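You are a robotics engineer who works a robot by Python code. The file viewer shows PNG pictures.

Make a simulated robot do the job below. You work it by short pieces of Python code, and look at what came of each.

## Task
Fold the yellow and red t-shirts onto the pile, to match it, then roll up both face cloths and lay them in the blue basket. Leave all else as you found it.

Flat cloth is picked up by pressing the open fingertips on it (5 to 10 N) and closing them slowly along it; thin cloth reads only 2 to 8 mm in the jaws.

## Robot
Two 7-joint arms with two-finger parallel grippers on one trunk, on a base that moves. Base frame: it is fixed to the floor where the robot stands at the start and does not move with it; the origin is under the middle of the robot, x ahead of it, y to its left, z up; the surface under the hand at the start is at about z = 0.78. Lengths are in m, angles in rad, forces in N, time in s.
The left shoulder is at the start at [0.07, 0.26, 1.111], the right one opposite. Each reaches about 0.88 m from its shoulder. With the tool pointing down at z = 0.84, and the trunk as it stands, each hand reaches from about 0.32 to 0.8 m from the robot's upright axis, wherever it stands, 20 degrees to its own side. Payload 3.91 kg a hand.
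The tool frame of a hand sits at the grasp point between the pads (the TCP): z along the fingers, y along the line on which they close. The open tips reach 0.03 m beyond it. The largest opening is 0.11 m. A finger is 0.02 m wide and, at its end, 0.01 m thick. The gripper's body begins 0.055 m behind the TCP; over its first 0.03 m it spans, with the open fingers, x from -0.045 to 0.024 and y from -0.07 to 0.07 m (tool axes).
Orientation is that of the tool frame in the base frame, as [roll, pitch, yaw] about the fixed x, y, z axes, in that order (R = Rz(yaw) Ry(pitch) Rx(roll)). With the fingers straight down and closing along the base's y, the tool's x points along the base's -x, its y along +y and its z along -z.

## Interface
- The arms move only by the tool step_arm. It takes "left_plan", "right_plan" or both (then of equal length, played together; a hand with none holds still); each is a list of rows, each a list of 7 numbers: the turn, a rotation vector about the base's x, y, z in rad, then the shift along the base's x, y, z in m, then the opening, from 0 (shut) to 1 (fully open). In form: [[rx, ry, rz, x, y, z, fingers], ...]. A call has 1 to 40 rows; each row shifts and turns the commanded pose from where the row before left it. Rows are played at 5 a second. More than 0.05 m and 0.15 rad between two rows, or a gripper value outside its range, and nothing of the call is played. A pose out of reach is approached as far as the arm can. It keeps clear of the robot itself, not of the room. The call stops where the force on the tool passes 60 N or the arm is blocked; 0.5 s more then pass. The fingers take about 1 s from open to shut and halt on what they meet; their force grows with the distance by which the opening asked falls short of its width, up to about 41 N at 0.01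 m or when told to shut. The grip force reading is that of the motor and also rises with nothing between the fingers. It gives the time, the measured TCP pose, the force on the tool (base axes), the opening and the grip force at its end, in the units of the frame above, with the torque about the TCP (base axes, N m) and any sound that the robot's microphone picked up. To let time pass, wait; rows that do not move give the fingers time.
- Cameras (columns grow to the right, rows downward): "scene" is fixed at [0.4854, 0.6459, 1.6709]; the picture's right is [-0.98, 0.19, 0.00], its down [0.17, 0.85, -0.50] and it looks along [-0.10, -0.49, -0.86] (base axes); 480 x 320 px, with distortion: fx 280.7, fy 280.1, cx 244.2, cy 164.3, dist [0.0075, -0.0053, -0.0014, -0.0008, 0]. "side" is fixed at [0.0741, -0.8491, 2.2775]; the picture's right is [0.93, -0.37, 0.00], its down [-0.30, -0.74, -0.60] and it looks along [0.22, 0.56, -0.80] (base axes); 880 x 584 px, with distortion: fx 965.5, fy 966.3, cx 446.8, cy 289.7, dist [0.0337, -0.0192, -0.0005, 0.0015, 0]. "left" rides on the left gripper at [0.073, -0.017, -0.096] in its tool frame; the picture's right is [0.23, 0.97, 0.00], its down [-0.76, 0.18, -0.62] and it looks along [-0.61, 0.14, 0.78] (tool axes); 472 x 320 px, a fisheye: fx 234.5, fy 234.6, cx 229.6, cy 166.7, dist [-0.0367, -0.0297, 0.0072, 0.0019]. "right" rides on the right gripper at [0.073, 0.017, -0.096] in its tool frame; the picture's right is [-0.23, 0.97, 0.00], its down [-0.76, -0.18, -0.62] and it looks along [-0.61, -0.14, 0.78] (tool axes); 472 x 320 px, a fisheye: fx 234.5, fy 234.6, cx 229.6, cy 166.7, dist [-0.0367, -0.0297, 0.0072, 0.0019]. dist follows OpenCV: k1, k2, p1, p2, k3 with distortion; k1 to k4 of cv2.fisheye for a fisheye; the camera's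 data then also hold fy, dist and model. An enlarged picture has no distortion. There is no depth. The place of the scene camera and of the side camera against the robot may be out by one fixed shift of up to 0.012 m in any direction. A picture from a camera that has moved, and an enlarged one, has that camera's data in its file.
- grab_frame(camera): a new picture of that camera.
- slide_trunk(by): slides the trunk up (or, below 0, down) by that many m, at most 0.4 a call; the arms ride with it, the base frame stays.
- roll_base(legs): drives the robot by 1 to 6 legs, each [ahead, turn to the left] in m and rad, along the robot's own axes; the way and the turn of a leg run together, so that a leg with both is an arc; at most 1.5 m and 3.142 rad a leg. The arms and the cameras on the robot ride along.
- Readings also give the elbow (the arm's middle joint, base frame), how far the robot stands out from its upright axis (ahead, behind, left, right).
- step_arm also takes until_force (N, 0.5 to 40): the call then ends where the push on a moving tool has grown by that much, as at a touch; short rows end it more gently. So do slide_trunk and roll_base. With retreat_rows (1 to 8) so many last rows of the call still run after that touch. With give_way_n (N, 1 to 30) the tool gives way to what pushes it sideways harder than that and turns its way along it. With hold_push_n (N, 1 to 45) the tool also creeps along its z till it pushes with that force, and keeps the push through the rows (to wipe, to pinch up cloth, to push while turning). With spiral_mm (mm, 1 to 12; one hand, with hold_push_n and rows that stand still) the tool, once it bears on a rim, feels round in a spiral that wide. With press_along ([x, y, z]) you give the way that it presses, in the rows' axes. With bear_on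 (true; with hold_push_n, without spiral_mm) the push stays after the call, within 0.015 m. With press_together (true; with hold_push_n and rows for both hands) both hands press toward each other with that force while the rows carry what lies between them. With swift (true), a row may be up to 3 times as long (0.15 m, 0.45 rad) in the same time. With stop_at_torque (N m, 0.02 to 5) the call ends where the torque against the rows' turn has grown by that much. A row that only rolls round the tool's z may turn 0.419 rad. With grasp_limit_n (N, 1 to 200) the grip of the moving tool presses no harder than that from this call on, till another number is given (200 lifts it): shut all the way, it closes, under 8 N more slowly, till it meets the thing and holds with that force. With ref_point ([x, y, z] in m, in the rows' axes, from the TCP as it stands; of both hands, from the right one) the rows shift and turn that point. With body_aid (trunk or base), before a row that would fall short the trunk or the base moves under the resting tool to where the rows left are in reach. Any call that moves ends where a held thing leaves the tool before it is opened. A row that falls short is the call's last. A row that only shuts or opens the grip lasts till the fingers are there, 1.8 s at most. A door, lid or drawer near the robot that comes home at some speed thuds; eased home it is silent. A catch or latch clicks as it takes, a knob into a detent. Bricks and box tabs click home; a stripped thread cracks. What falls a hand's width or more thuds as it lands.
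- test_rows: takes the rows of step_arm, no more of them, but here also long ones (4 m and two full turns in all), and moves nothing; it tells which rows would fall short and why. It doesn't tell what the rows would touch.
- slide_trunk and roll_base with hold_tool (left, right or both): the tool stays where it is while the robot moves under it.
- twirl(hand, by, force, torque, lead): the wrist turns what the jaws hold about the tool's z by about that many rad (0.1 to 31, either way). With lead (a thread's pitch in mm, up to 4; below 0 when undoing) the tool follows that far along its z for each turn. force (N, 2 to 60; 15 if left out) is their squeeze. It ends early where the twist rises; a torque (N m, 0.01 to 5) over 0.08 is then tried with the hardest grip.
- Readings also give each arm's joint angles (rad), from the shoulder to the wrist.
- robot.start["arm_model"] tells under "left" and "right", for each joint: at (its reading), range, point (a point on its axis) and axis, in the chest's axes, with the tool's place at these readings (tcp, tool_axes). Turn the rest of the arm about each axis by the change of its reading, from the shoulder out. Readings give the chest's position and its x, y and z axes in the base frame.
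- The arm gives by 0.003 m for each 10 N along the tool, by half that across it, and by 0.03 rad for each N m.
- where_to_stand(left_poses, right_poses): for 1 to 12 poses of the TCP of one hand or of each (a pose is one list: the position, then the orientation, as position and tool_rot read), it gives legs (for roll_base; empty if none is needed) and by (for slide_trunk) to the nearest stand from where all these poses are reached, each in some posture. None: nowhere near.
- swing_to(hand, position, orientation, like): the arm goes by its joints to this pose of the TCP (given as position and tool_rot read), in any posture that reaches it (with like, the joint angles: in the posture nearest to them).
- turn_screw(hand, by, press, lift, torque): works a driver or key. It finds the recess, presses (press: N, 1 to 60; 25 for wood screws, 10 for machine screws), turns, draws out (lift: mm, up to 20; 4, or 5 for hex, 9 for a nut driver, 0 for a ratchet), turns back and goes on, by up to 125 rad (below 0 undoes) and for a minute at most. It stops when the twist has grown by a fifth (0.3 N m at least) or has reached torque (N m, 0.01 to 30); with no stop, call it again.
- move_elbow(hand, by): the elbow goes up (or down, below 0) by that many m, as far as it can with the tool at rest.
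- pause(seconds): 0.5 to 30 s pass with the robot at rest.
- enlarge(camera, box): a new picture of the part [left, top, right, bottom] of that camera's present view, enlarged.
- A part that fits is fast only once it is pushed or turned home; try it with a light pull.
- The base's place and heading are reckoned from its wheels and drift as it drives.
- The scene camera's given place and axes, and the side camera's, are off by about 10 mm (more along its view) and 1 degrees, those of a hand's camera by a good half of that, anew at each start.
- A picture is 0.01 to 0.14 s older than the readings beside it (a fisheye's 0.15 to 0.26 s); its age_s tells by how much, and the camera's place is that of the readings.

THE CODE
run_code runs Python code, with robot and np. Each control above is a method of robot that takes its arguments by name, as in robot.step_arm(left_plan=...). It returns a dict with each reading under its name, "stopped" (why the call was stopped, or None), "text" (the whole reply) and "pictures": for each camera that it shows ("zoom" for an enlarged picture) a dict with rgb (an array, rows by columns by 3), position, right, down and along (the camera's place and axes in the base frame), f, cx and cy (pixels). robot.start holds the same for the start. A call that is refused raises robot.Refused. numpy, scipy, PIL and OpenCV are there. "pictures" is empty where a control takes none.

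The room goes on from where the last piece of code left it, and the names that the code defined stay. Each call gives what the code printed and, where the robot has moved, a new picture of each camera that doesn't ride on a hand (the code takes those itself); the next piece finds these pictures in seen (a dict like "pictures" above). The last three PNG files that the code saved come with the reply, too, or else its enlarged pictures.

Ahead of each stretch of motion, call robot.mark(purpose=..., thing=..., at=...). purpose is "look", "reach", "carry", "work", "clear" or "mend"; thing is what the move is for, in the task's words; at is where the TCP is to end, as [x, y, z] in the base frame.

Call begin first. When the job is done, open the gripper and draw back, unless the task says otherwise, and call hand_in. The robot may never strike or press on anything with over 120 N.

Request:
begin()

```text
The code runs in /workdir/runs/start0.
t: 0.0
left_position: [0.3555, 0.1537, 1.0083]
left_tool_rot: [-3.14, 0.0, -3.14]
left_wrist_force: [0.0, 0.0, 0.0]
left_ft_torque: [0.0, 0.0, 0.0]
left_grip_width: 0.11
left_finger_force: 0.1
left_joint angles: [2.288, 0.431, -1.801, 2.403, -1.126, 0.49, -2.704]
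left_elbow: [0.343, 0.391, 1.34]
right_position: [0.3694, -0.1143, 0.9903]
right_tool_rot: [3.14, 0.0, -3.141]
right_wrist_force: [0.0, 0.0, 0.0]
right_ft_torque: [0.0, 0.0, 0.0]
right_grip_width: 0.11
right_finger_force: 0.0
right_joint angles: [2.107, 0.33, -1.648, 2.313, -1.286, 0.436, -2.686]
right_elbow: [0.388, -0.354, 1.296]
trunk travel left (down, up): [-0.621, 0.319]
robot x, y, heading: [-0.0015, -0.0018, 0.001]
stands out: [0.47, 0.28, 0.46, 0.42]
chest position: [0.0002, -0.0, 1.1106]
chest axes: [[1.0, 0.0, -0.0001], [0.0, 1.0, 0.0], [0.0001, 0.0, 1.0]]
at 0 s; pictures: scene, side
```

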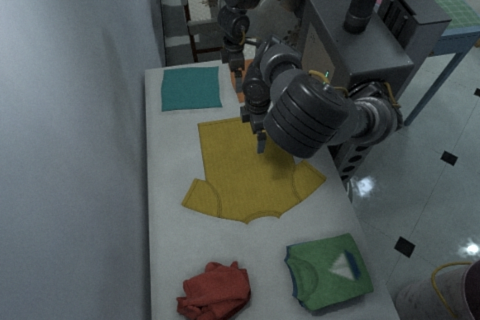

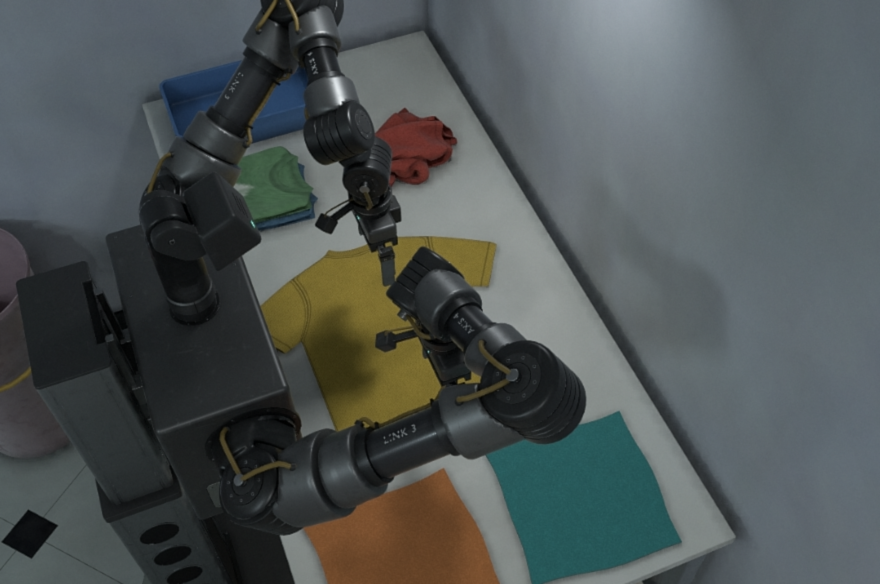

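```python
from PIL import Image
import cv2
print(robot.start.keys())
for k,v in robot.start['pictures'].items():
    print(k,{a:(b if a!='rgb' else b.shape) for a,b in v.items()})
print(robot.start['arm_model'])
def save(p,name,s=1):
    im=Image.fromarray(p['rgb'] if isinstance(p,dict) else p)
    if s!=1: im=im.resize((int(im.width*s),int(im.height*s)),Image.LANCZOS)
    im.save(name)
L=robot.grab_frame(camera='left'); R=robot.grab_frame(camera='right')
print(L.keys())
save(L['pictures']['left'],'l.png',2);save(R['pictures']['right'],'r.png',2)
z=robot.enlarge(camera='scene',box=[260,210,400,320]);save(z['pictures']['zoom'],'z.png')
print({a:(b if a!='rgb' else b.shape) for a,b in z['pictures']['zoom'].items()})
```

```text
dict_keys(['stopped', 'text', 't', 'left_position', 'left_tool_rot', 'left_wrist_force', 'left_ft_torque', 'left_grip_width', 'left_finger_force', 'left_joint angles', 'left_elbow', 'right_position', 'right_tool_rot', 'right_wrist_force', 'right_ft_torque', 'right_grip_width', 'right_finger_force', 'right_joint angles', 'right_elbow', 'trunk travel left (down, up)', 'robot x, y, heading', 'stands out', 'chest position', 'chest axes', 'pictures', 'arm_model'])
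scene {'position': array([0.4854, 0.6459, 1.6709]), 'right': array([-0.9814,  0.1921,  0.    ]), 'down': array([ 0.1661,  0.8485, -0.5025]), 'along': array([-0.0965, -0.4931, -0.8646]), 'f': 280.7, 'cx': 244.2, 'cy': 164.3, 'fy': 280.1, 'dist': array([ 0.0075, -0.0053, -0.0014, -0.0008,  0.    ]), 'model': 'radial', 'age_s': 0.114, 'rgb': (320, 480, 3)}
right {'position': array([ 0.2957, -0.0969,  1.0861]), 'right': array([0.2282, 0.9736, 0.0018]), 'down': array([ 0.7614, -0.1796,  0.6229]), 'along': array([ 0.6068, -0.1407, -0.7823]), 'f': 234.5, 'cx': 229.6, 'cy': 166.7, 'fy': 234.6, 'dist': array([-0.0367, -0.0297,  0.0072,  0.0019]), 'model': 'fisheye', 'age_s': 0.215, 'rgb': (320, 472, 3)}
left {'position': array([0.2825, 0.1366, 1.1032]), 'right': array([-0.2289,  0.9735, -0.0014]), 'down': array([0.7609, 0.1798, 0.6235]), 'along': array([ 0.6073,  0.1416, -0.7818]), 'f': 234.5, 'cx': 229.6, 'cy': 166.7, 'fy': 234.6, 'dist': array([-0.0367, -0.0297,  0.0072,  0.0019]), 'model': 'fisheye', 'age_s': 0.189, 'rgb': (320, 472, 3)}
side {'position': array([ 0.0741, -0.8491,  2.2775]), 'right': array([ 0.9283, -0.3718,  0.    ]), 'down': array([-0.2969, -0.7412, -0.602 ]), 'along': array([ 0.2239,  0.5589, -0.7985]), 'f': 965.5, 'cx': 446.8, 'cy': 289.7, 'fy': 966.3, 'dist': array([ 0.0337, -0.0192, -0.0005,  0.0015,  0.    ]), 'model': 'radial', 'age_s': 0.128, 'rgb': (584, 880, 3)}
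{'left': {'at': [2.28865, 0.43179, -1.80188, 2.40262, -1.12661, 0.49096, -2.70299], 'range': [[-1.15192, 2.96706], [-0.40143, 2.56563], [-2.56563, 2.56563], [0.03491, 2.51327], [-1.46608, 1.46608], [-2.00713, 2.00713], [-3.00197, 3.00197]], 'point': [[0.0698, 0.1878, 0.0001], [0.0698, 0.2601, 0.0001], [0.1475, 0.3076, 0.0679], [0.3428, 0.391, 0.2292], [0.3218, 0.1695, 0.1562], [0.355, 0.154, 0.0879], [0.355, 0.1539, 0.0329]], 'axis': [[0.0, -1.0, 0.0], [-0.6579, 0.0, 0.7531], [-0.684, -0.4184, -0.5976], [0.5682, 0.2081, -0.7961], [-0.7988, 0.3717, -0.473], [0.4225, 0.9063, -0.0013], [-0.001, 0.0019, 1.0]], 'slides': [False, False, False, False, False, False, False], 'tcp': [0.3552, 0.1536, -0.1021], 'tool_axes': [[-1.0, -0.0024, -0.001], [-0.0024, 1.0, -0.0019], [0.001, -0.0019, -1.0]]}, 'right': {'at': [2.10591, 0.33004, -1.64777, 2.31204, -1.28683, 0.43546, -2.68641], 'range': [[-1.15192, 2.96706], [-0.40143, 2.56563], [-2.56563, 2.56563], [0.03491, 2.51327], [-1.46608, 1.46608], [-2.00713, 2.00713], [-3.00197, 3.00197]], 'point': [[0.0698, -0.1878, 0.0001], [0.0698, -0.2602, 0.0001], [0.1622, -0.297, 0.0549], [0.3876, -0.3536, 0.1857], [0.3396, -0.129, 0.1401], [0.369, -0.1145, 0.0699], [0.3691, -0.1145, 0.0149]], 'axis': [[0.0, -1.0, 0.0], [0.5101, 0.0, -0.8601], [0.8137, -0.3241, 0.4826], [-0.4872, 0.0728, 0.8703], [0.8144, 0.3978, 0.4226], [-0.4393, 0.8984, 0.0009], [0.0003, 0.0012, -1.0]], 'slides': [False, False, False, False, False, False, False], 'tcp': [0.3691, -0.1143, -0.1201], 'tool_axes': [[-1.0, 0.0003, -0.0003], [0.0003, 1.0, 0.0012], [0.0003, 0.0012, -1.0]]}}
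dict_keys(['stopped', 'text', 'taken', 'pictures'])
{'position': array([0.4854, 0.6459, 1.6709]), 'right': array([-0.9814,  0.1921,  0.    ]), 'down': array([ 0.1661,  0.8485, -0.5025]), 'along': array([-0.0965, -0.4931, -0.8646]), 'f': 813.1, 'cx': -9.0, 'cy': -132.8, 'age_s': 0.114, 'rgb': (320, 480, 3)}
at 0 s; pictures: l.png, r.png, z.png
```

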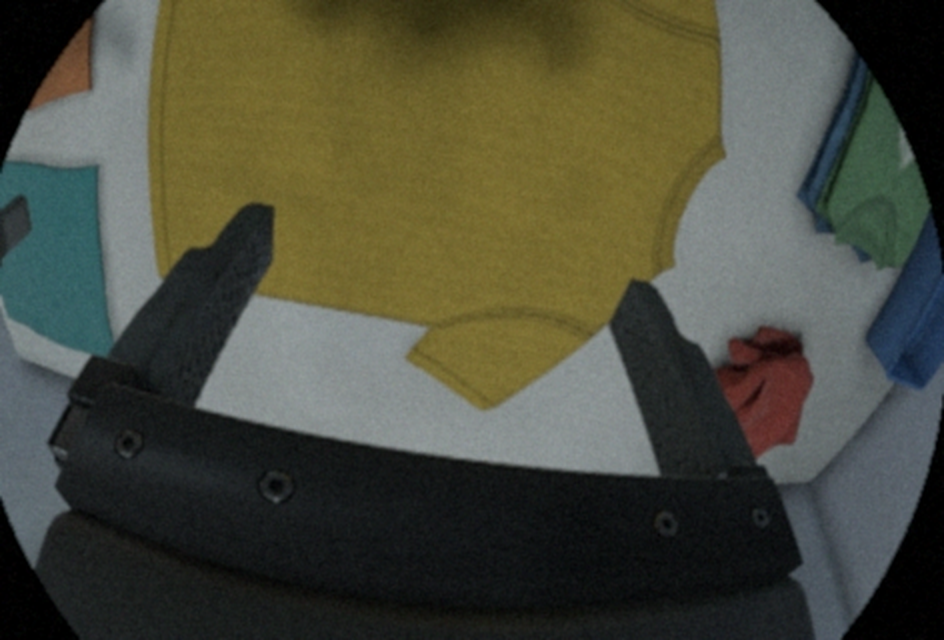

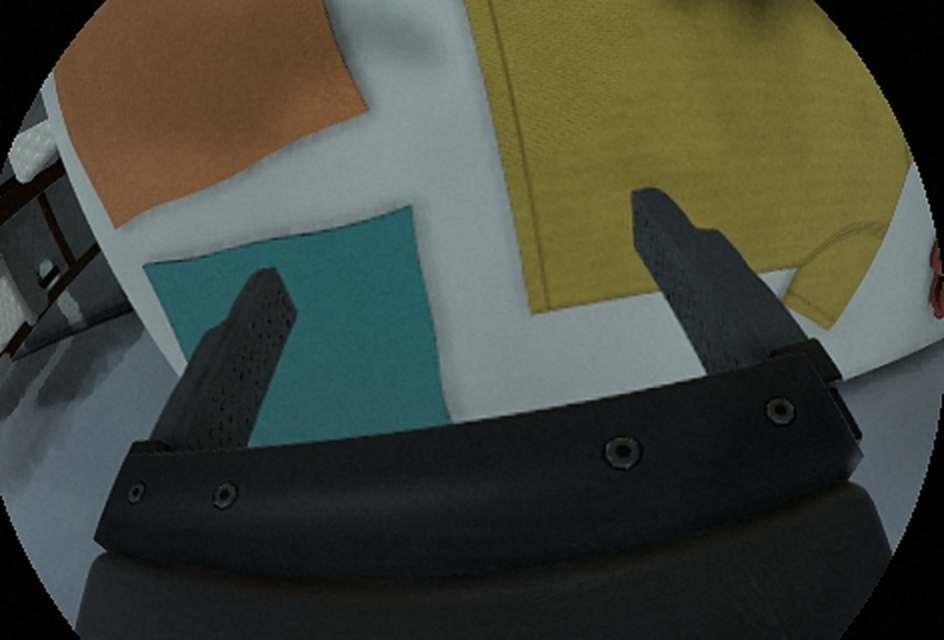

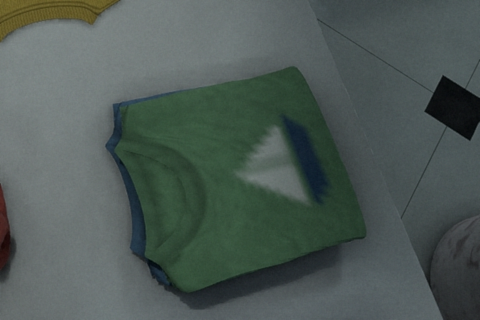

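```python
import time
def proj(p,P):
    P=np.asarray(P,float);d=P-p['position']
    x=d@p['right'];y=d@p['down'];z=d@p['along']
    z=np.where(z<1e-3,1e-3,z)
    a=x/z;b=y/z
    m=p.get('model');fy=p.get('fy',p['f'])
    if m=='radial':
        k1,k2,p1,p2,k3=p['dist'];r2=a*a+b*b;s=1+k1*r2+k2*r2**2+k3*r2**3
        s=np.where(r2>2.5,50,s)
        a,b=a*s+2*p1*a*b+p2*(r2+2*a*a),b*s+p1*(r2+2*b*b)+2*p2*a*b
    elif m=='fisheye':
        r=np.sqrt(a*a+b*b)+1e-12;t=np.arctan(r);k=p['dist']
        td=t*(1+k[0]*t**2+k[1]*t**4+k[2]*t**6+k[3]*t**8)
        a,b=a*td/r,b*td/r
    return np.stack([p['f']*a+p['cx'],fy*b+p['cy']],-1)
def ray(p,uv):
    uv=np.array(uv,float).reshape(-1,1,2)
    K=np.array([[p['f'],0,p['cx']],[0,p.get('fy',p['f']),p['cy']],[0,0,1]])
    m=p.get('model')
    if m=='fisheye': n=cv2.fisheye.undistortPoints(uv,K,np.array(p['dist']))
    elif m=='radial': n=cv2.undistortPoints(uv,K,np.array(p['dist']))
    else: n=cv2.undistortPoints(uv,K,None)
    n=n.reshape(-1,2)
    d=n[:,:1]*p['right']+n[:,1:]*p['down']+p['along']
    return d/np.linalg.norm(d,axis=1,keepdims=True)
def onz(p,uv,z=0.78):
    d=ray(p,uv);t=(z-p['position'][2])/d[:,2]
    return p['position']+d*t[:,None]
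def tri(obs):
    A=np.zeros((3,3));b=np.zeros(3)
    for p,uv in obs:
        d=ray(p,uv)[0];M=np.eye(3)-np.outer(d,d);A+=M;b+=M@p['position']
    return np.linalg.solve(A,b)
def top(p,xr=(0.1,0.95),yr=(-0.85,1.25),z=0.78,s=600,grid=0.1,gain=1.3):
    # picture: up = +x, left = +y
    W=int((yr[1]-yr[0])*s);H=int((xr[1]-xr[0])*s)
    ys=yr[1]-(np.arange(W))/s;xs=xr[1]-(np.arange(H))/s
    X,Y=np.meshgrid(xs,ys,indexing='ij')
    uv=proj(p,np.stack([X,Y,np.full_like(X,z)],-1)).astype(np.float32)
    im=cv2.remap(p['rgb'],uv[...,0],uv[...,1],cv2.INTER_CUBIC)
    im=np.clip(im.astype(float)*gain,0,255).astype(np.uint8)
    if grid:
        o=im.copy()
        for x in np.arange(np.ceil(xr[0]/grid)*grid,xr[1],grid):
            v=int(round((xr[1]-x)*s));cv2.line(o,(0,v),(W,v),(255,255,255),1)
        for y in np.arange(np.ceil(yr[0]/grid)*grid,yr[1],grid):
            u=int(round((yr[1]-y)*s));cv2.line(o,(u,0),(u,H),(255,255,255),1)
        im=cv2.addWeighted(o,0.25,im,0.75,0)
        for x in np.arange(np.ceil(xr[0]/grid)*grid,xr[1],grid):
            v=int(round((xr[1]-x)*s));cv2.putText(im,'%.2f'%x,(0,v),0,0.4,(255,255,0),1)
        for y in np.arange(np.ceil(yr[0]/grid)*grid,yr[1],grid):
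            u=int(round((yr[1]-y)*s));cv2.putText(im,'%.2f'%y,(u-15,10),0,0.4,(255,255,0),1)
    return im
S0=robot.start['pictures']
save(top(S0['scene']),'a.png');save(top(S0['side']),'b.png')
save(np.vstack([top(S0['left']),top(S0['right'])]),'c.png')
```

```text
at 0 s; pictures: a.png, b.png, c.png
```

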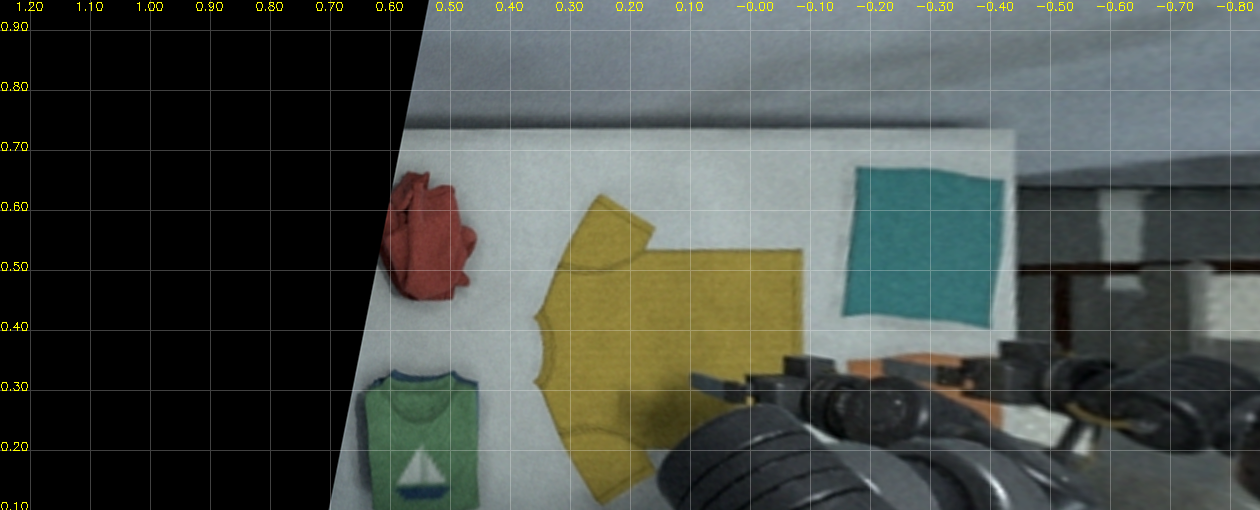

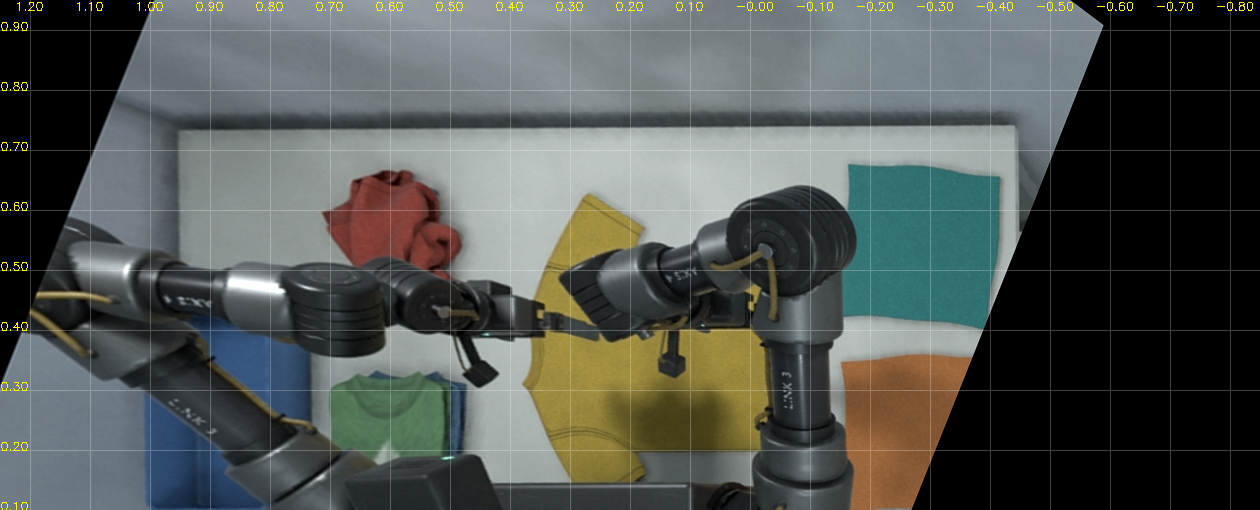

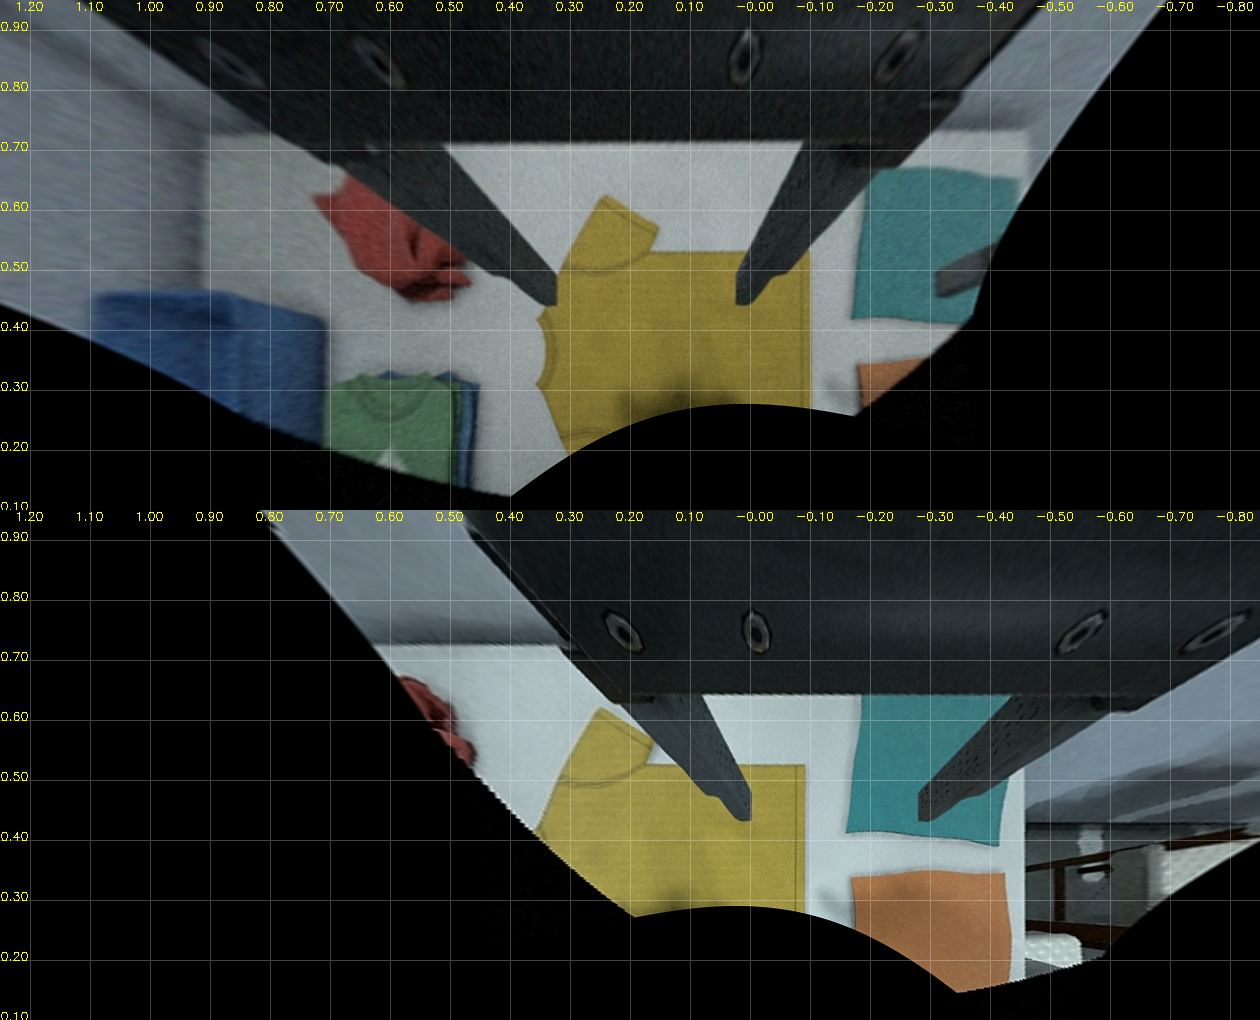

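```python
save(np.vstack([top(S0['scene'],xr=(-0.1,0.8),yr=(-0.6,1.1),s=650),top(S0['side'],xr=(-0.1,0.8),yr=(-0.6,1.1),s=650)]),'a.png')
z1=robot.enlarge(camera='side',box=[200,125,350,245])['pictures']['zoom']
z2=robot.enlarge(camera='side',box=[350,90,480,200])['pictures']['zoom']
print(z1['rgb'].shape,z2['rgb'].shape)
def br(im,g=1.5): return np.clip((im['rgb'] if isinstance(im,dict) else im).astype(float)*g,0,255).astype(np.uint8)
save(br(z1),'b.png');save(br(z2),'c.png')
```

```text
(580, 880, 3) (580, 880, 3)
at 0 s; pictures: a.png, b.png, c.png
```

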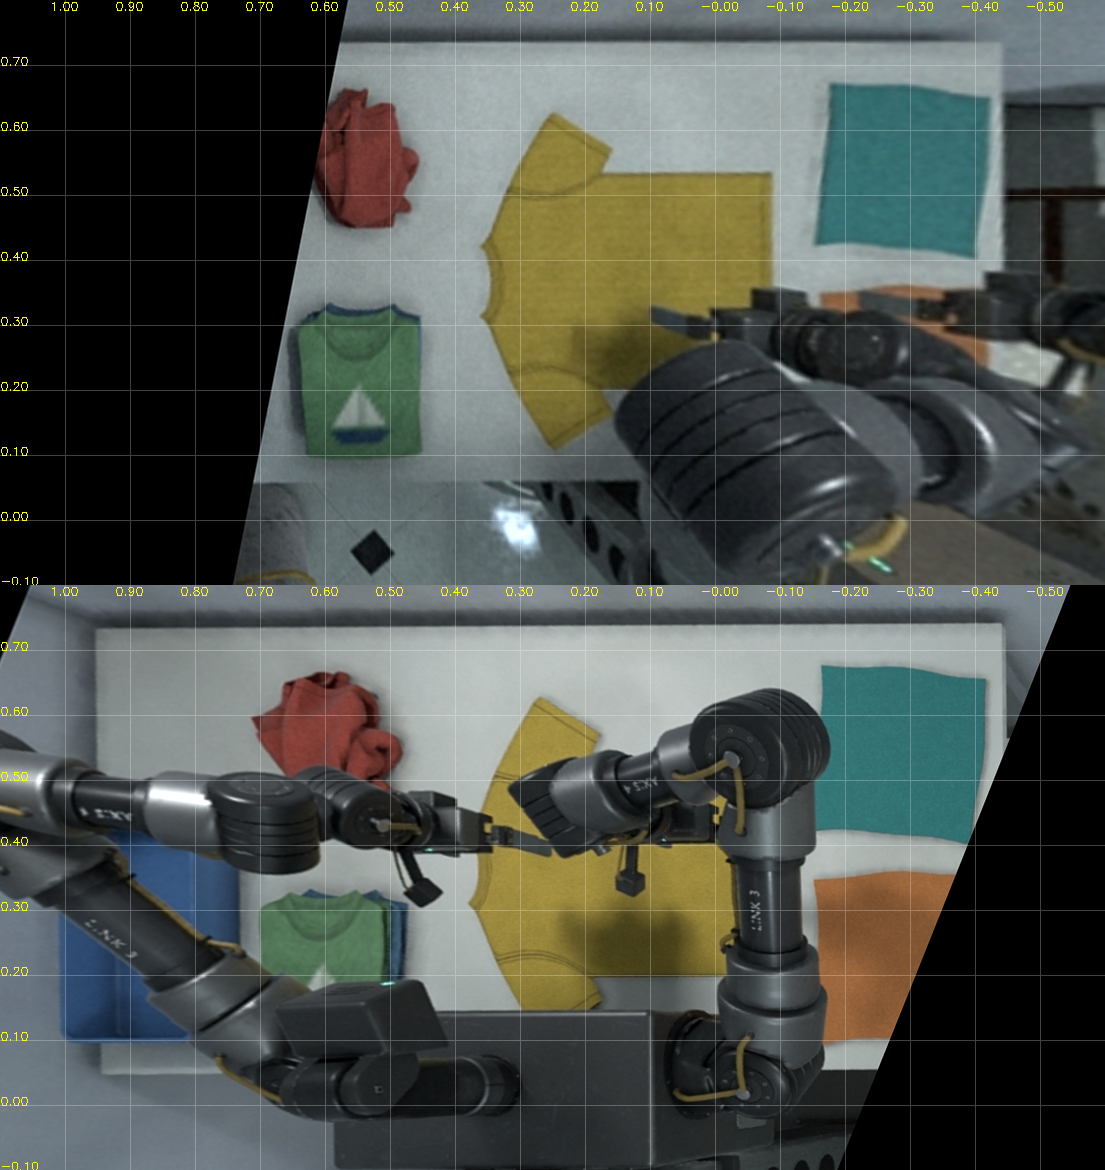

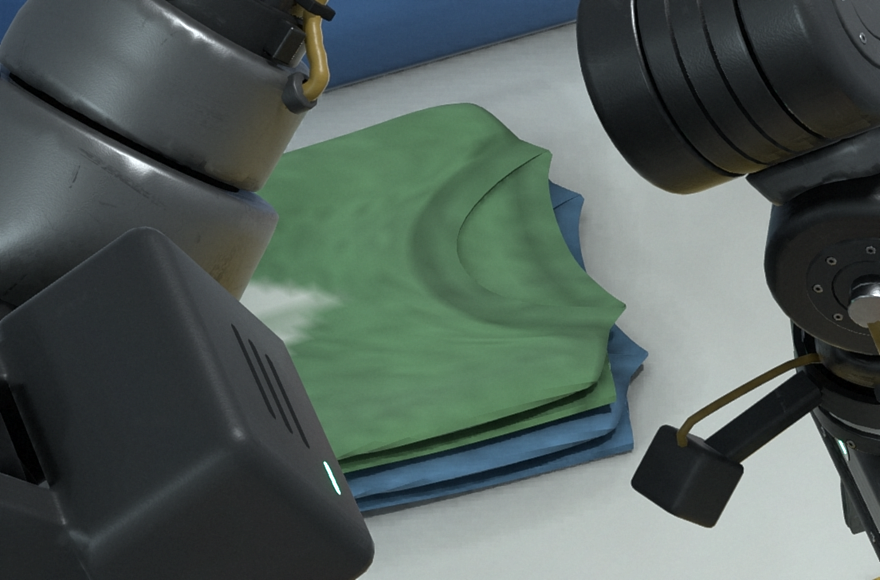

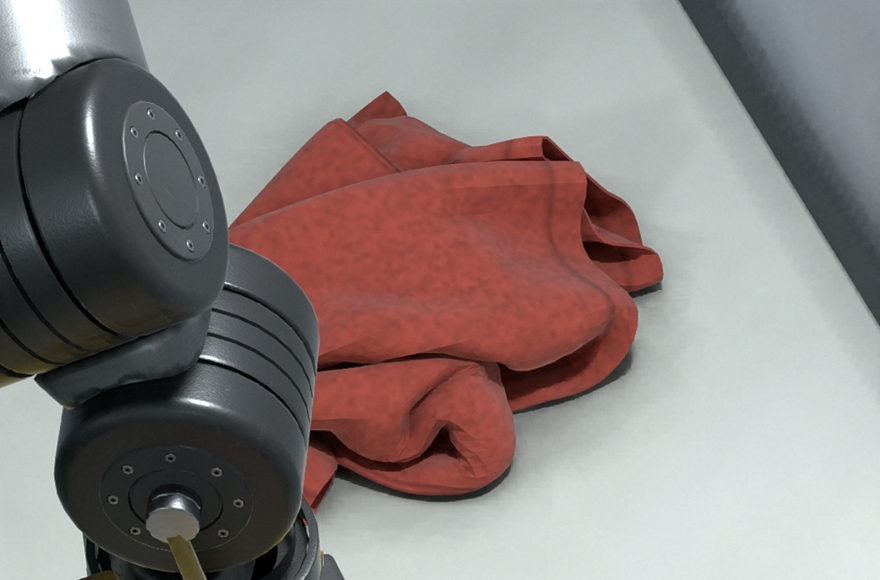

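```python
save(np.vstack([top(S0['scene'],xr=(-1.3,0.8),yr=(-1.6,1.6),s=260,z=0,grid=0.2),top(S0['side'],xr=(-1.3,0.8),yr=(-1.6,1.6),s=260,z=0,grid=0.2)]),'a.png')
save(br(S0['scene']),'b.png',2.5)
from scipy.spatial.transform import Rotation as Rot
R0=Rot.from_matrix(np.diag([-1,1,-1.]))
def ori(yaw=0,tilt=None):
    r=Rot.from_euler('z',yaw,degrees=True)*R0
    if tilt is not None: r=Rot.from_rotvec(np.radians(tilt))*r
    return r
def pose(p,r): return list(map(float,p))+list(map(float,r.as_euler('xyz')))
r=robot.where_to_stand(left_poses=[pose([0.6,0.24,0.81],ori(90)),pose([0.13,0.24,0.81],ori(90)),pose([0.3,0.24,0.81],ori(90))],right_poses=[pose([0.52,-0.07,0.81],ori(-90)),pose([0.21,-0.07,0.81],ori(-90)),pose([0.35,-0.07,0.81],ori(-90))])
print(r)
r=robot.where_to_stand(left_poses=[pose([0.6,0.24,0.81],ori(90)),pose([0.13,0.24,0.81],ori(90)),pose([0.1,0.6,0.86],ori(90))],right_poses=[pose([0.52,-0.07,0.81],ori(-90)),pose([0.21,-0.07,0.81],ori(-90)),pose([0.1,0.48,0.86],ori(-90)),pose([0.32,0.48,0.86],ori(-90))])
print(r)
```

```text
{'stopped': None, 'text': 'legs: [[0.075, 0.0]]\nby: 0.2', 'legs': [[0.075, 0.0]], 'by': 0.2, 'pictures': {}}
{'stopped': None, 'text': 'legs: None\nby: None', 'legs': None, 'by': None, 'pictures': {}}
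at 0 s; pictures: scene, side, a.png, b.png
```

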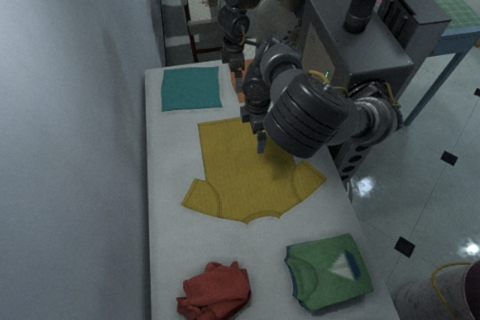

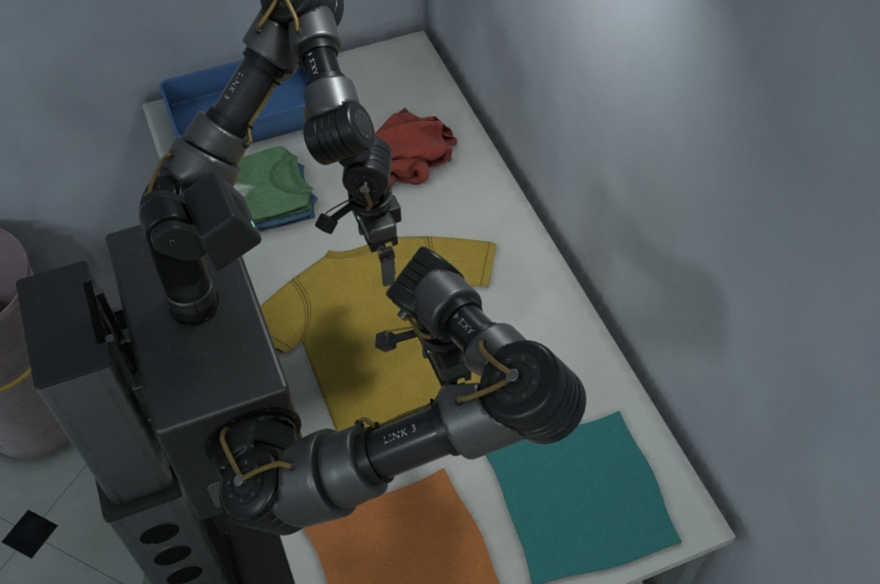

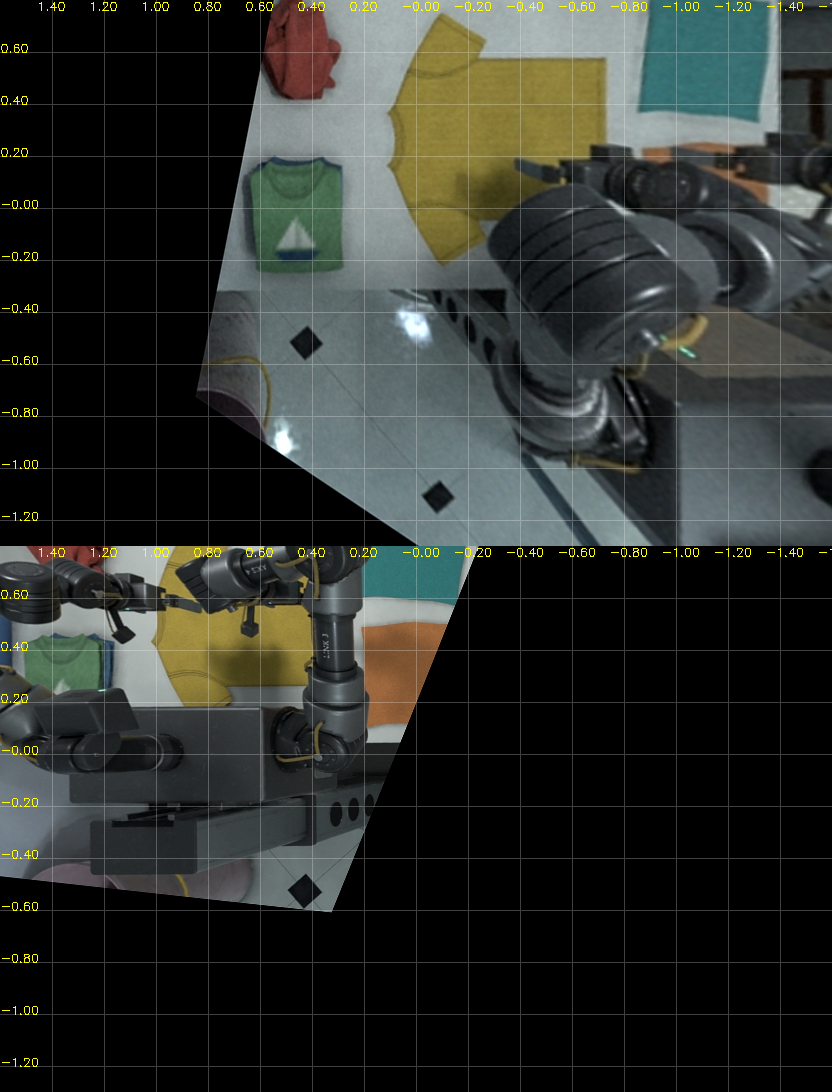

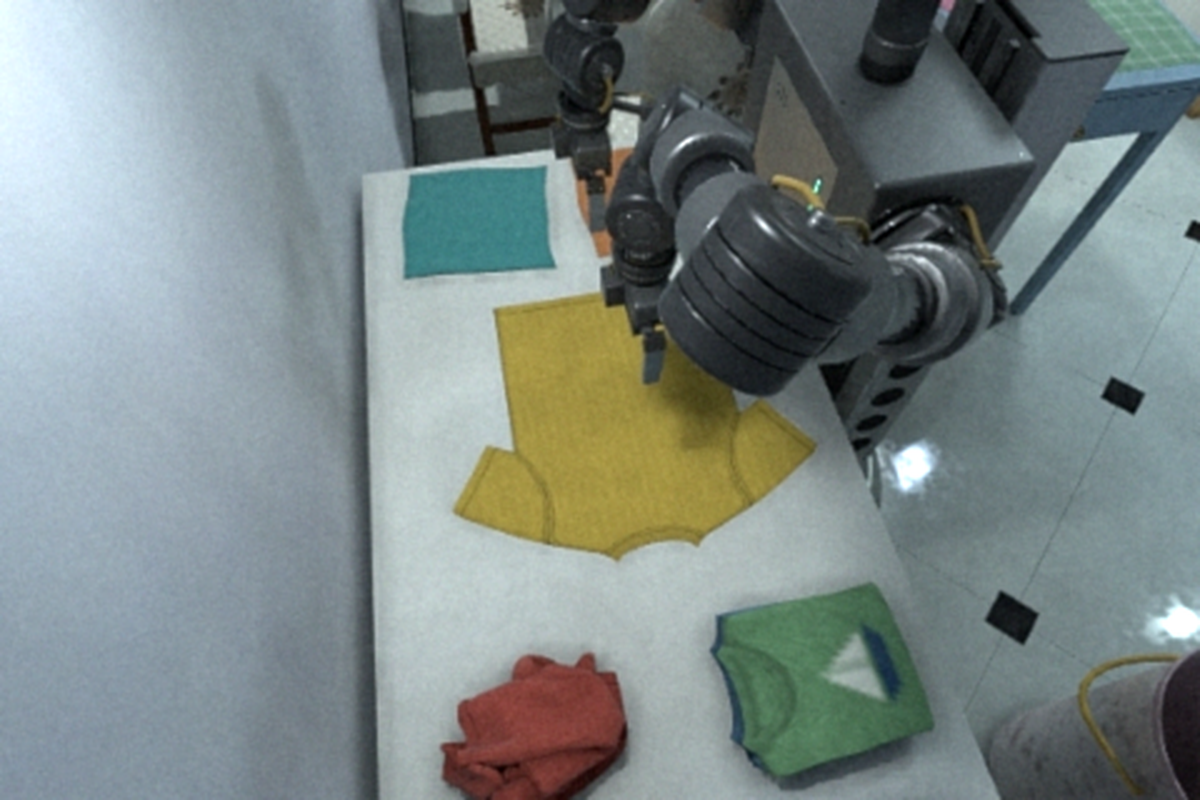

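```python
AM=robot.start['arm_model']
from scipy.optimize import least_squares
def fk(h,q,full=False):
    m=AM[h];Rm=np.eye(3);t=np.zeros(3);pts=[];ax=[]
    for i in range(7):
        a=np.array(m['axis'][i]);a=a/np.linalg.norm(a);p=np.array(m['point'][i])
        pts.append(Rm@p+t);ax.append(Rm@a)
        Ri=cv2.Rodrigues(a*(q[i]-m['at'][i]))[0]
        t=t+Rm@(p-Ri@p);Rm=Rm@Ri
    P=Rm@np.array(m['tcp'])+t;T=Rm@np.array(m['tool_axes']).T
    return (P,T,np.array(pts),np.array(ax)) if full else (P,T)
def ik(h,P,T,q0,n=60):
    rg=np.array(AM[h]['range']);q=np.array(q0,float);lo=rg[:,0]+0.03;hi=rg[:,1]-0.03
    for it in range(n):
        p,t,pts,ax=fk(h,q,True)
        e=np.r_[P-p,0.3*cv2.Rodrigues(T@t.T)[0].ravel()]
        if np.linalg.norm(e)<5e-4: break
        J=np.vstack([np.cross(ax,p-pts).T,0.3*ax.T])
        act=np.ones(7)
        for k in range(3):
            Ja=J*act
            dq=Ja.T@np.linalg.solve(Ja@Ja.T+1e-4*np.eye(6),e)
            bad=((q<=lo+1e-6)&(dq<0))|((q>=hi-1e-6)&(dq>0))
            if not bad.any():break
            act[bad]=0
        dq*=min(1,0.3/(np.abs(dq).max()+1e-9));q=np.clip(q+dq,lo,hi)
    return q,np.linalg.norm(e)
def reachmap(h,r,zrel,xs,ys):
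    out=[]
    for x in xs:
        s='%5.2f '%x
        for y in ys:
            q0=np.array(AM[h]['at']);q0[6]=-1
            q,e=ik(h,np.array([x,y,zrel]),r.as_matrix(),q0)
            s+=' #' if e<2e-3 else ' .'
        out.append(s)
    return out
xs=np.arange(0.85,0.04,-0.05);ys=np.arange(0.8,-0.41,-0.1)
for zr in (-0.30,-0.40,-0.5):
    print('zrel',zr,'ys',np.round(ys,1))
    a=reachmap('left',ori(90),zr,xs,ys)
    print('\n'.join(a))
```

```text
zrel -0.3 ys [ 0.8  0.7  0.6  0.5  0.4  0.3  0.2  0.1  0.  -0.1 -0.2 -0.3 -0.4]
 0.85  . . . . . . . . . . . . .
 0.80  . . . . . . . . . . . . .
 0.75  . . . . . . . . . . . . .
 0.70  . . . . . # # . . . . . .
 0.65  . . . # # # # # # . . . .
 0.60  . . # # # # # # # . . . .
 0.55  . . # # # # # # # . . . .
 0.50  . . # # # # # # # # . . .
 0.45  . . # # # # # # # # . . .
 0.40  . . # # # # # # # # . . .
 0.35  . . # # # # # # # # . . .
 0.30  . # # # . . . # # # . . .
 0.25  # # # # . . . . # . . . .
 0.20  # # # # . . . . # . . . .
 0.15  # # # . . . . . . . . . .
 0.10  # # . . . . . . . . . . .
 0.05  # # . . . . . . . . . . .
zrel -0.4 ys [ 0.8  0.7  0.6  0.5  0.4  0.3  0.2  0.1  0.  -0.1 -0.2 -0.3 -0.4]
 0.85  . . . . . . . . . . . . .
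 0.80  . . . . . . . . . . . . .
 0.75  . . . . . . . . . . . . .
 0.70  . . . . . . . . . . . . .
 0.65  . . . # # # # # . . . . .
 0.60  . . # # # # # # # . . . .
 0.55  . . # # # # # # # . . . .
 0.50  . . # # # # # # # # . . .
 0.45  . . # # # # # # # # . . .
 0.40  . . # # # # # # # # . . .
 0.35  . . # # # # # # # # . . .
 0.30  . . # # # # # # # # . . .
 0.25  # # # # # . . # # . . . .
 0.20  # # # # . . . # # . . . .
 0.15  # # # # . . . . . . . . .
 0.10  # # # # . . . . . . . . .
 0.05  # # . . . . . . . . . . .
zrel -0.5 ys [ 0.8  0.7  0.6  0.5  0.4  0.3  0.2  0.1  0.  -0.1 -0.2 -0.3 -0.4]
 0.85  . . . . . . . . . . . . .
 0.80  . . . . . . . . . . . . .
 0.75  . . . . . . . . . . . . .
 0.70  . . . . . . . . . . . . .
 0.65  . . . . # # # . . . . . .
 0.60  . . . # # # # # . . . . .
 0.55  . . # # # # # # # . . . .
 0.50  . . # # # # # # # # . . .
 0.45  . # # # # # # # # # . . .
 0.40  . # # # # # # # # # . . .
 0.35  # # # # # # # # # # . . .
 0.30  # . # # # # # # # # . . .
 0.25  . . # # # # # # # # . . .
 0.20  . . . # # # # # # . . . .
 0.15  . . # # # # # # # . # . .
 0.10  . . . . # # . # . . # . .
 0.05  . . . . . # . . . . # . .
at 0 s; pictures: none, as the robot has not moved
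```

```python
def masks(rgb):
    hsv=cv2.cvtColor(cv2.GaussianBlur(rgb,(0,0),0.8),cv2.COLOR_RGB2HSV).astype(int);H,S,V=hsv[...,0],hsv[...,1],hsv[...,2]
    return dict(yellow=(H>=18)&(H<=35)&(S>90)&(V>30),red=((H<=6)|(H>=170))&(S>90)&(V>25),orange=(H>6)&(H<18)&(S>90)&(V>30),teal=(H>=82)&(H<=98)&(S>110)&(V>30),green=(H>40)&(H<78)&(S>60)&(V>30),blue=(H>98)&(H<120)&(S>110)&(V>25))
xr=(0.05,0.75);yr=(-0.48,0.45);s=1300
base=top(S0['scene'],xr,yr,s=s,grid=0.05)
for k,c in (('scene',(255,255,255)),('side',(255,0,0)),('left',(0,255,0)),('right',(0,0,255))):
    im=top(S0[k],xr,yr,s=s,grid=0,gain=1)
    M=masks(im)
    for n in ('yellow','teal','orange'):
        cs,_=cv2.findContours(M[n].astype(np.uint8),cv2.RETR_EXTERNAL,cv2.CHAIN_APPROX_NONE)
        cs=[a for a in cs if cv2.contourArea(a)>3000]
        cv2.drawContours(base,cs,-1,c,1)
save(base,'a.png')
xs=np.arange(0.70,0.09,-0.02)
for h,y,yaw in (('left',0.24,90),('right',-0.06,-90)):
  for zr in (-0.42,-0.46,-0.5,-0.54,-0.58):
    ok=[]
    for x in xs:
        q0=np.array(AM[h]['at']);q0[6]=-1
        if ik(h,np.array([x,y,zr]),ori(yaw).as_matrix(),q0,n=120)[1]<2e-3: ok.append(round(x,2))
    print(h,zr,min(ok),max(ok),len(ok))
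```

```text
left -0.42 0.26 0.68 22
left -0.46 0.2 0.68 25
left -0.5 0.12 0.66 28
left -0.54 0.1 0.64 28
left -0.58 0.1 0.62 27
right -0.42 0.16 0.64 25
right -0.46 0.14 0.64 26
right -0.5 0.12 0.62 26
right -0.54 0.1 0.6 26
right -0.58 0.1 0.56 24
at 0 s; pictures: a.png
```

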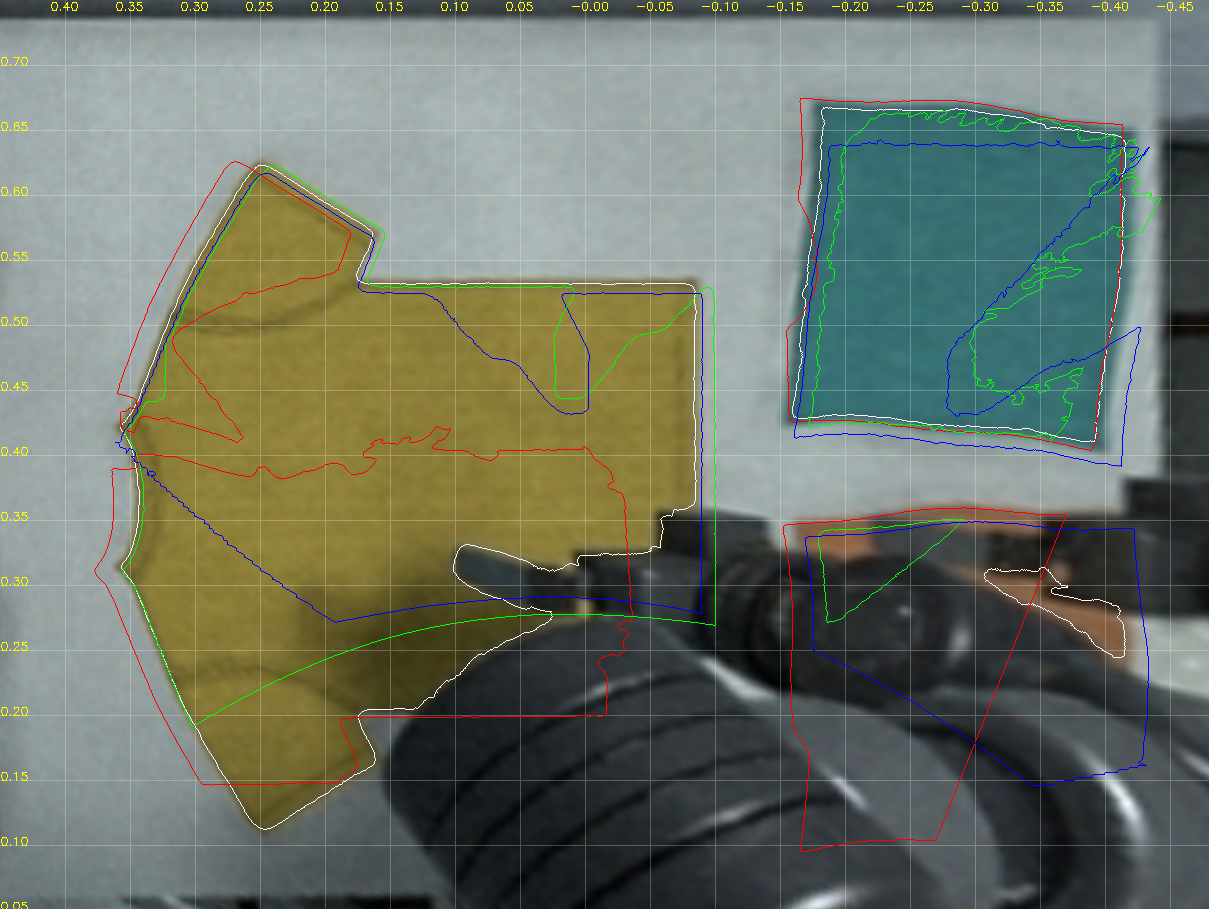

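```python
from scipy.interpolate import PchipInterpolator
ST=dict(robot.start);OP={'left':1.0,'right':1.0};LOG=[]
def upd(r,show=True):
    for k,v in r.items():
        if k not in('pictures',): ST[k]=v
    if show: rep()
    return r
def rep():
    print('t',ST['t'],'stopped',ST.get('stopped'))
    for h in('left','right'):
        rr=(cur(h)[1]*R0.inv()).as_rotvec(degrees=True)
        print(' ',h,np.round(ST[h+'_position'],4),'rv',np.round(rr,1),'F',ST[h+'_wrist_force'],'w',ST[h+'_grip_width'],'gf',ST[h+'_finger_force'],'q',np.round(ST[h+'_joint angles'],2),'el',ST[h+'_elbow'])
def cur(h): return np.array(ST[h+'_position'],float),Rot.from_euler('xyz',ST[h+'_tool_rot'])
def path(h,wps,ns,start=None):
    # wps: (pos, Rot or None, width m or None); smooth through them; ns rows per segment
    p0,r0=start if start is not None else cur(h)
    P=[p0];Rs=[r0];O=[OP[h]]
    for w in wps:
        w=list(w)+[None]*(3-len(w))
        P.append(P[-1] if w[0] is None else np.array(w[0],float));Rs.append(Rs[-1] if w[1] is None else w[1]);O.append(O[-1] if w[2] is None else w[2]/0.11)
    T=np.r_[0,np.cumsum(ns)];tt=np.arange(T[-1]+1)
    Pi=PchipInterpolator(T,np.array(P))(tt) if len(T)>2 else np.array([np.interp(tt,T,np.array(P)[:,k]) for k in range(3)]).T
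    Oi=np.clip(np.interp(tt,T,O),0,1)
    from scipy.spatial.transform import Slerp
    Ri=Slerp(T,Rot.concatenate(Rs))(tt)
    return [list(map(float,np.r_[(Ri[i+1]*Ri[i].inv()).as_rotvec(),Pi[i+1]-Pi[i],Oi[i+1]])) for i in range(T[-1])]
def plans(left,right,ns):
    kw={}
    if left is not None: kw['left_plan']=path('left',left,ns)
    if right is not None: kw['right_plan']=path('right',right,ns)
    return kw
def mx(kw): return {k:(round(max(np.linalg.norm(r[3:6]) for r in v),4),round(max(np.linalg.norm(r[:3]) for r in v),3),len(v)) for k,v in kw.items() if k.endswith('_plan')}
def test(left=None,right=None,ns=None):
    kw=plans(left,right,ns);print(mx(kw));r=robot.test_rows(**kw);print(r['text']);return r
def play(kw,show=True,**o):
    r=robot.step_arm(**kw,**o)
    for h in('left','right'):
        if h+'_plan' in kw: OP[h]=kw[h+'_plan'][-1][6]
    upd(r,show)
    if r['stopped']: print('STOP:',r['stopped'])
    extra=[l for l in r['text'].split('\n') if not any(l.startswith(k) for k in('t:','left_','right_','trunk','robot x','stands','chest'))]
    if extra and show: print(extra)
    return r
def go(left=None,right=None,ns=None,show=True,**o):
    return play(plans(left,right,ns),show,**o)
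def cam(n):
    p=robot.grab_frame(camera=n)['pictures'][n];LOG.append((n,p,dict(ST)));return p
def hands(name='h.png',s=1.5,g=1.4):
    global PL,PR
    PL=cam('left');PR=cam('right');save(br(np.hstack([PL['rgb'],PR['rgb']]),g),name,s)
robot.mark(purpose='reach',thing='yellow t-shirt',at=[0.6,0.238,0.87])
r=upd(robot.slide_trunk(by=0.2,hold_tool='both'));print(r['text'])
Lw=[([0.605,0.238,0.865],ori(90),0.045)];Rw=[([0.515,-0.062,0.865],ori(-90),0.045)]
test(Lw,Rw,[12])
```

```text
t 3.5 stopped None
  left [0.3554 0.154  1.0079] rv [-0.1 -0.   0.2] F [0.4, 0.3, -0.3] w 0.11 gf 0.1 q [ 1.8   0.31 -2.06  2.37 -1.12 -0.14 -2.73] el [0.433, 0.349, 1.378]
  right [ 0.3691 -0.1144  0.9895] rv [0.1 0.  0. ] F [0.0, -0.4, -0.1] w 0.11 gf 0.1 q [ 1.66  0.24 -1.93  2.24 -1.25 -0.14 -2.75] el [0.444, -0.322, 1.333]
t: 3.5
left_position: [0.3554, 0.154, 1.0079]
left_tool_rot: [-3.14, 0.0, -3.138]
left_wrist_force: [0.4, 0.3, -0.3]
left_ft_torque: [-0.04, 0.05, 0.01]
left_grip_width: 0.11
left_finger_force: 0.1
left_joint angles: [1.796, 0.309, -2.056, 2.374, -1.124, -0.138, -2.728]
left_elbow: [0.433, 0.349, 1.378]
right_position: [0.3691, -0.1144, 0.9895]
right_tool_rot: [3.14, 0.0, -3.141]
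right_wrist_force: [0.0, -0.4, -0.1]
right_ft_torque: [0.05, 0.0, 0.0]
right_grip_width: 0.11
right_finger_force: 0.1
right_joint angles: [1.662, 0.241, -1.927, 2.243, -1.251, -0.136, -2.747]
right_elbow: [0.444, -0.322, 1.333]
trunk travel left (down, up): [-0.821, 0.119]
robot x, y, heading: [-0.0015, -0.0018, 0.001]
stands out: [0.51, 0.28, 0.43, 0.4]
chest position: [0.0003, -0.0, 1.3098]
chest axes: [[1.0, 0.0, -0.0002], [0.0, 1.0, 0.0], [0.0002, 0.0, 1.0]]
{'left_plan': (np.float64(0.025), np.float64(0.131), 12), 'right_plan': (np.float64(0.0166), np.float64(0.131), 12)}
every row is in reach
at 4 s; pictures: scene, side
```

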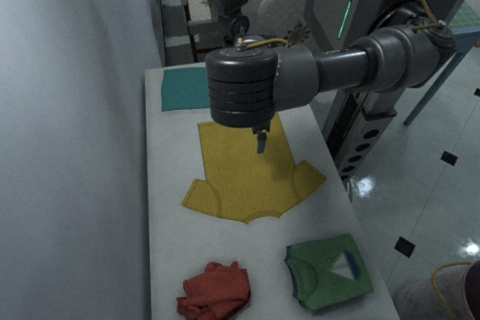

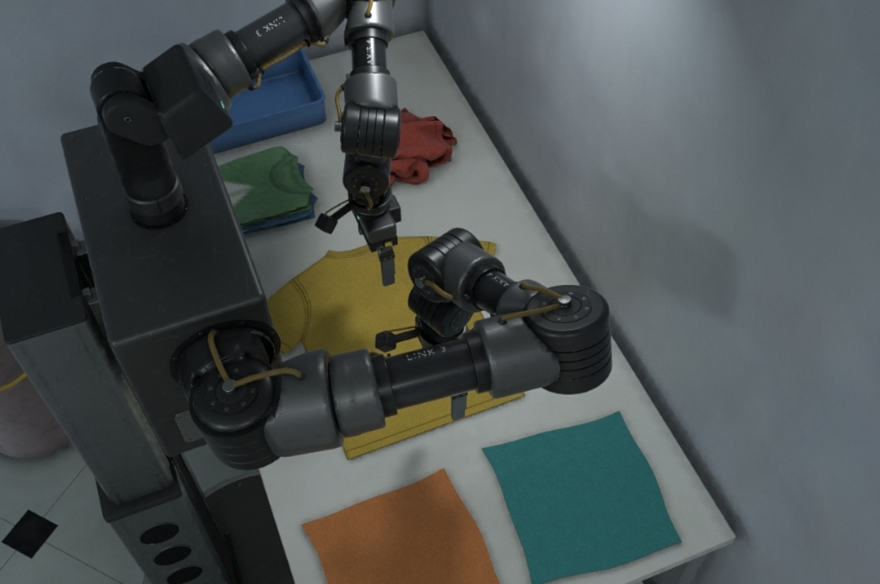

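```python
robot.mark(purpose='reach',thing='yellow t-shirt',at=[0.6,0.242,0.81])
Lw=[([0.600,0.242,0.85],ori(90,[0,3,0]),0.034)];Rw=[([0.514,-0.066,0.85],ori(-90,[0,3,0]),0.034)]
go(Lw,Rw,[12])
hands()
def tips(h,w=None):
    p,r=cur(h);w=ST[h+'_grip_width'] if w is None else w
    return [p+r.apply([[x,s*(w/2+d),0.03] for x,d in((-.01,0),(.01,0),(.01,.01),(-.01,.01))]) for s in(1,-1)]
def local(p,c,half=0.09,z=0.78,hs=(),s=3500,grid=0.02,gain=1.4):
    xr=(c[0]-half,c[0]+half);yr=(c[1]-half,c[1]+half)
    im=top(p,xr,yr,z=z,s=s,grid=grid,gain=gain)
    for h in hs:
        for t in tips(h):
            uv=np.c_[(yr[1]-t[:,1])*s,(xr[1]-t[:,0])*s].astype(np.int32);cv2.polylines(im,[uv],True,(255,0,0),1)
    return im[:int(2*half*s)-1,:int(2*half*s)-1]
save(np.hstack([local(PL,(0.58,0.24),hs=['left']),local(PR,(0.51,-0.06),hs=['right'])]),'a.png')
```

```text
t 6.5 stopped None
  left [0.5997 0.2414 0.8494] rv [ 2.3  2.5 90.1] F [-0.3, 0.2, -0.1] w 0.034 gf 0.0 q [ 1.4   0.28 -2.08  1.01 -1.04  0.18 -2.34] el [0.433, 0.34, 1.234]
  right [ 0.5141 -0.0665  0.851 ] rv [ -2.2   2.5 -89.9] F [-0.4, -0.2, -0.3] w 0.0338 gf 0.1 q [ 1.36  0.07 -1.95  1.27 -1.15 -0.04 -1.92] el [0.438, -0.258, 1.2189]
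["left joints allow a turn about the tool's z of: [0.873, -5.76]", "right joints allow a turn about the tool's z of: [5.061, -1.396]"]
at 7 s; pictures: scene, side, h.png, a.png
```

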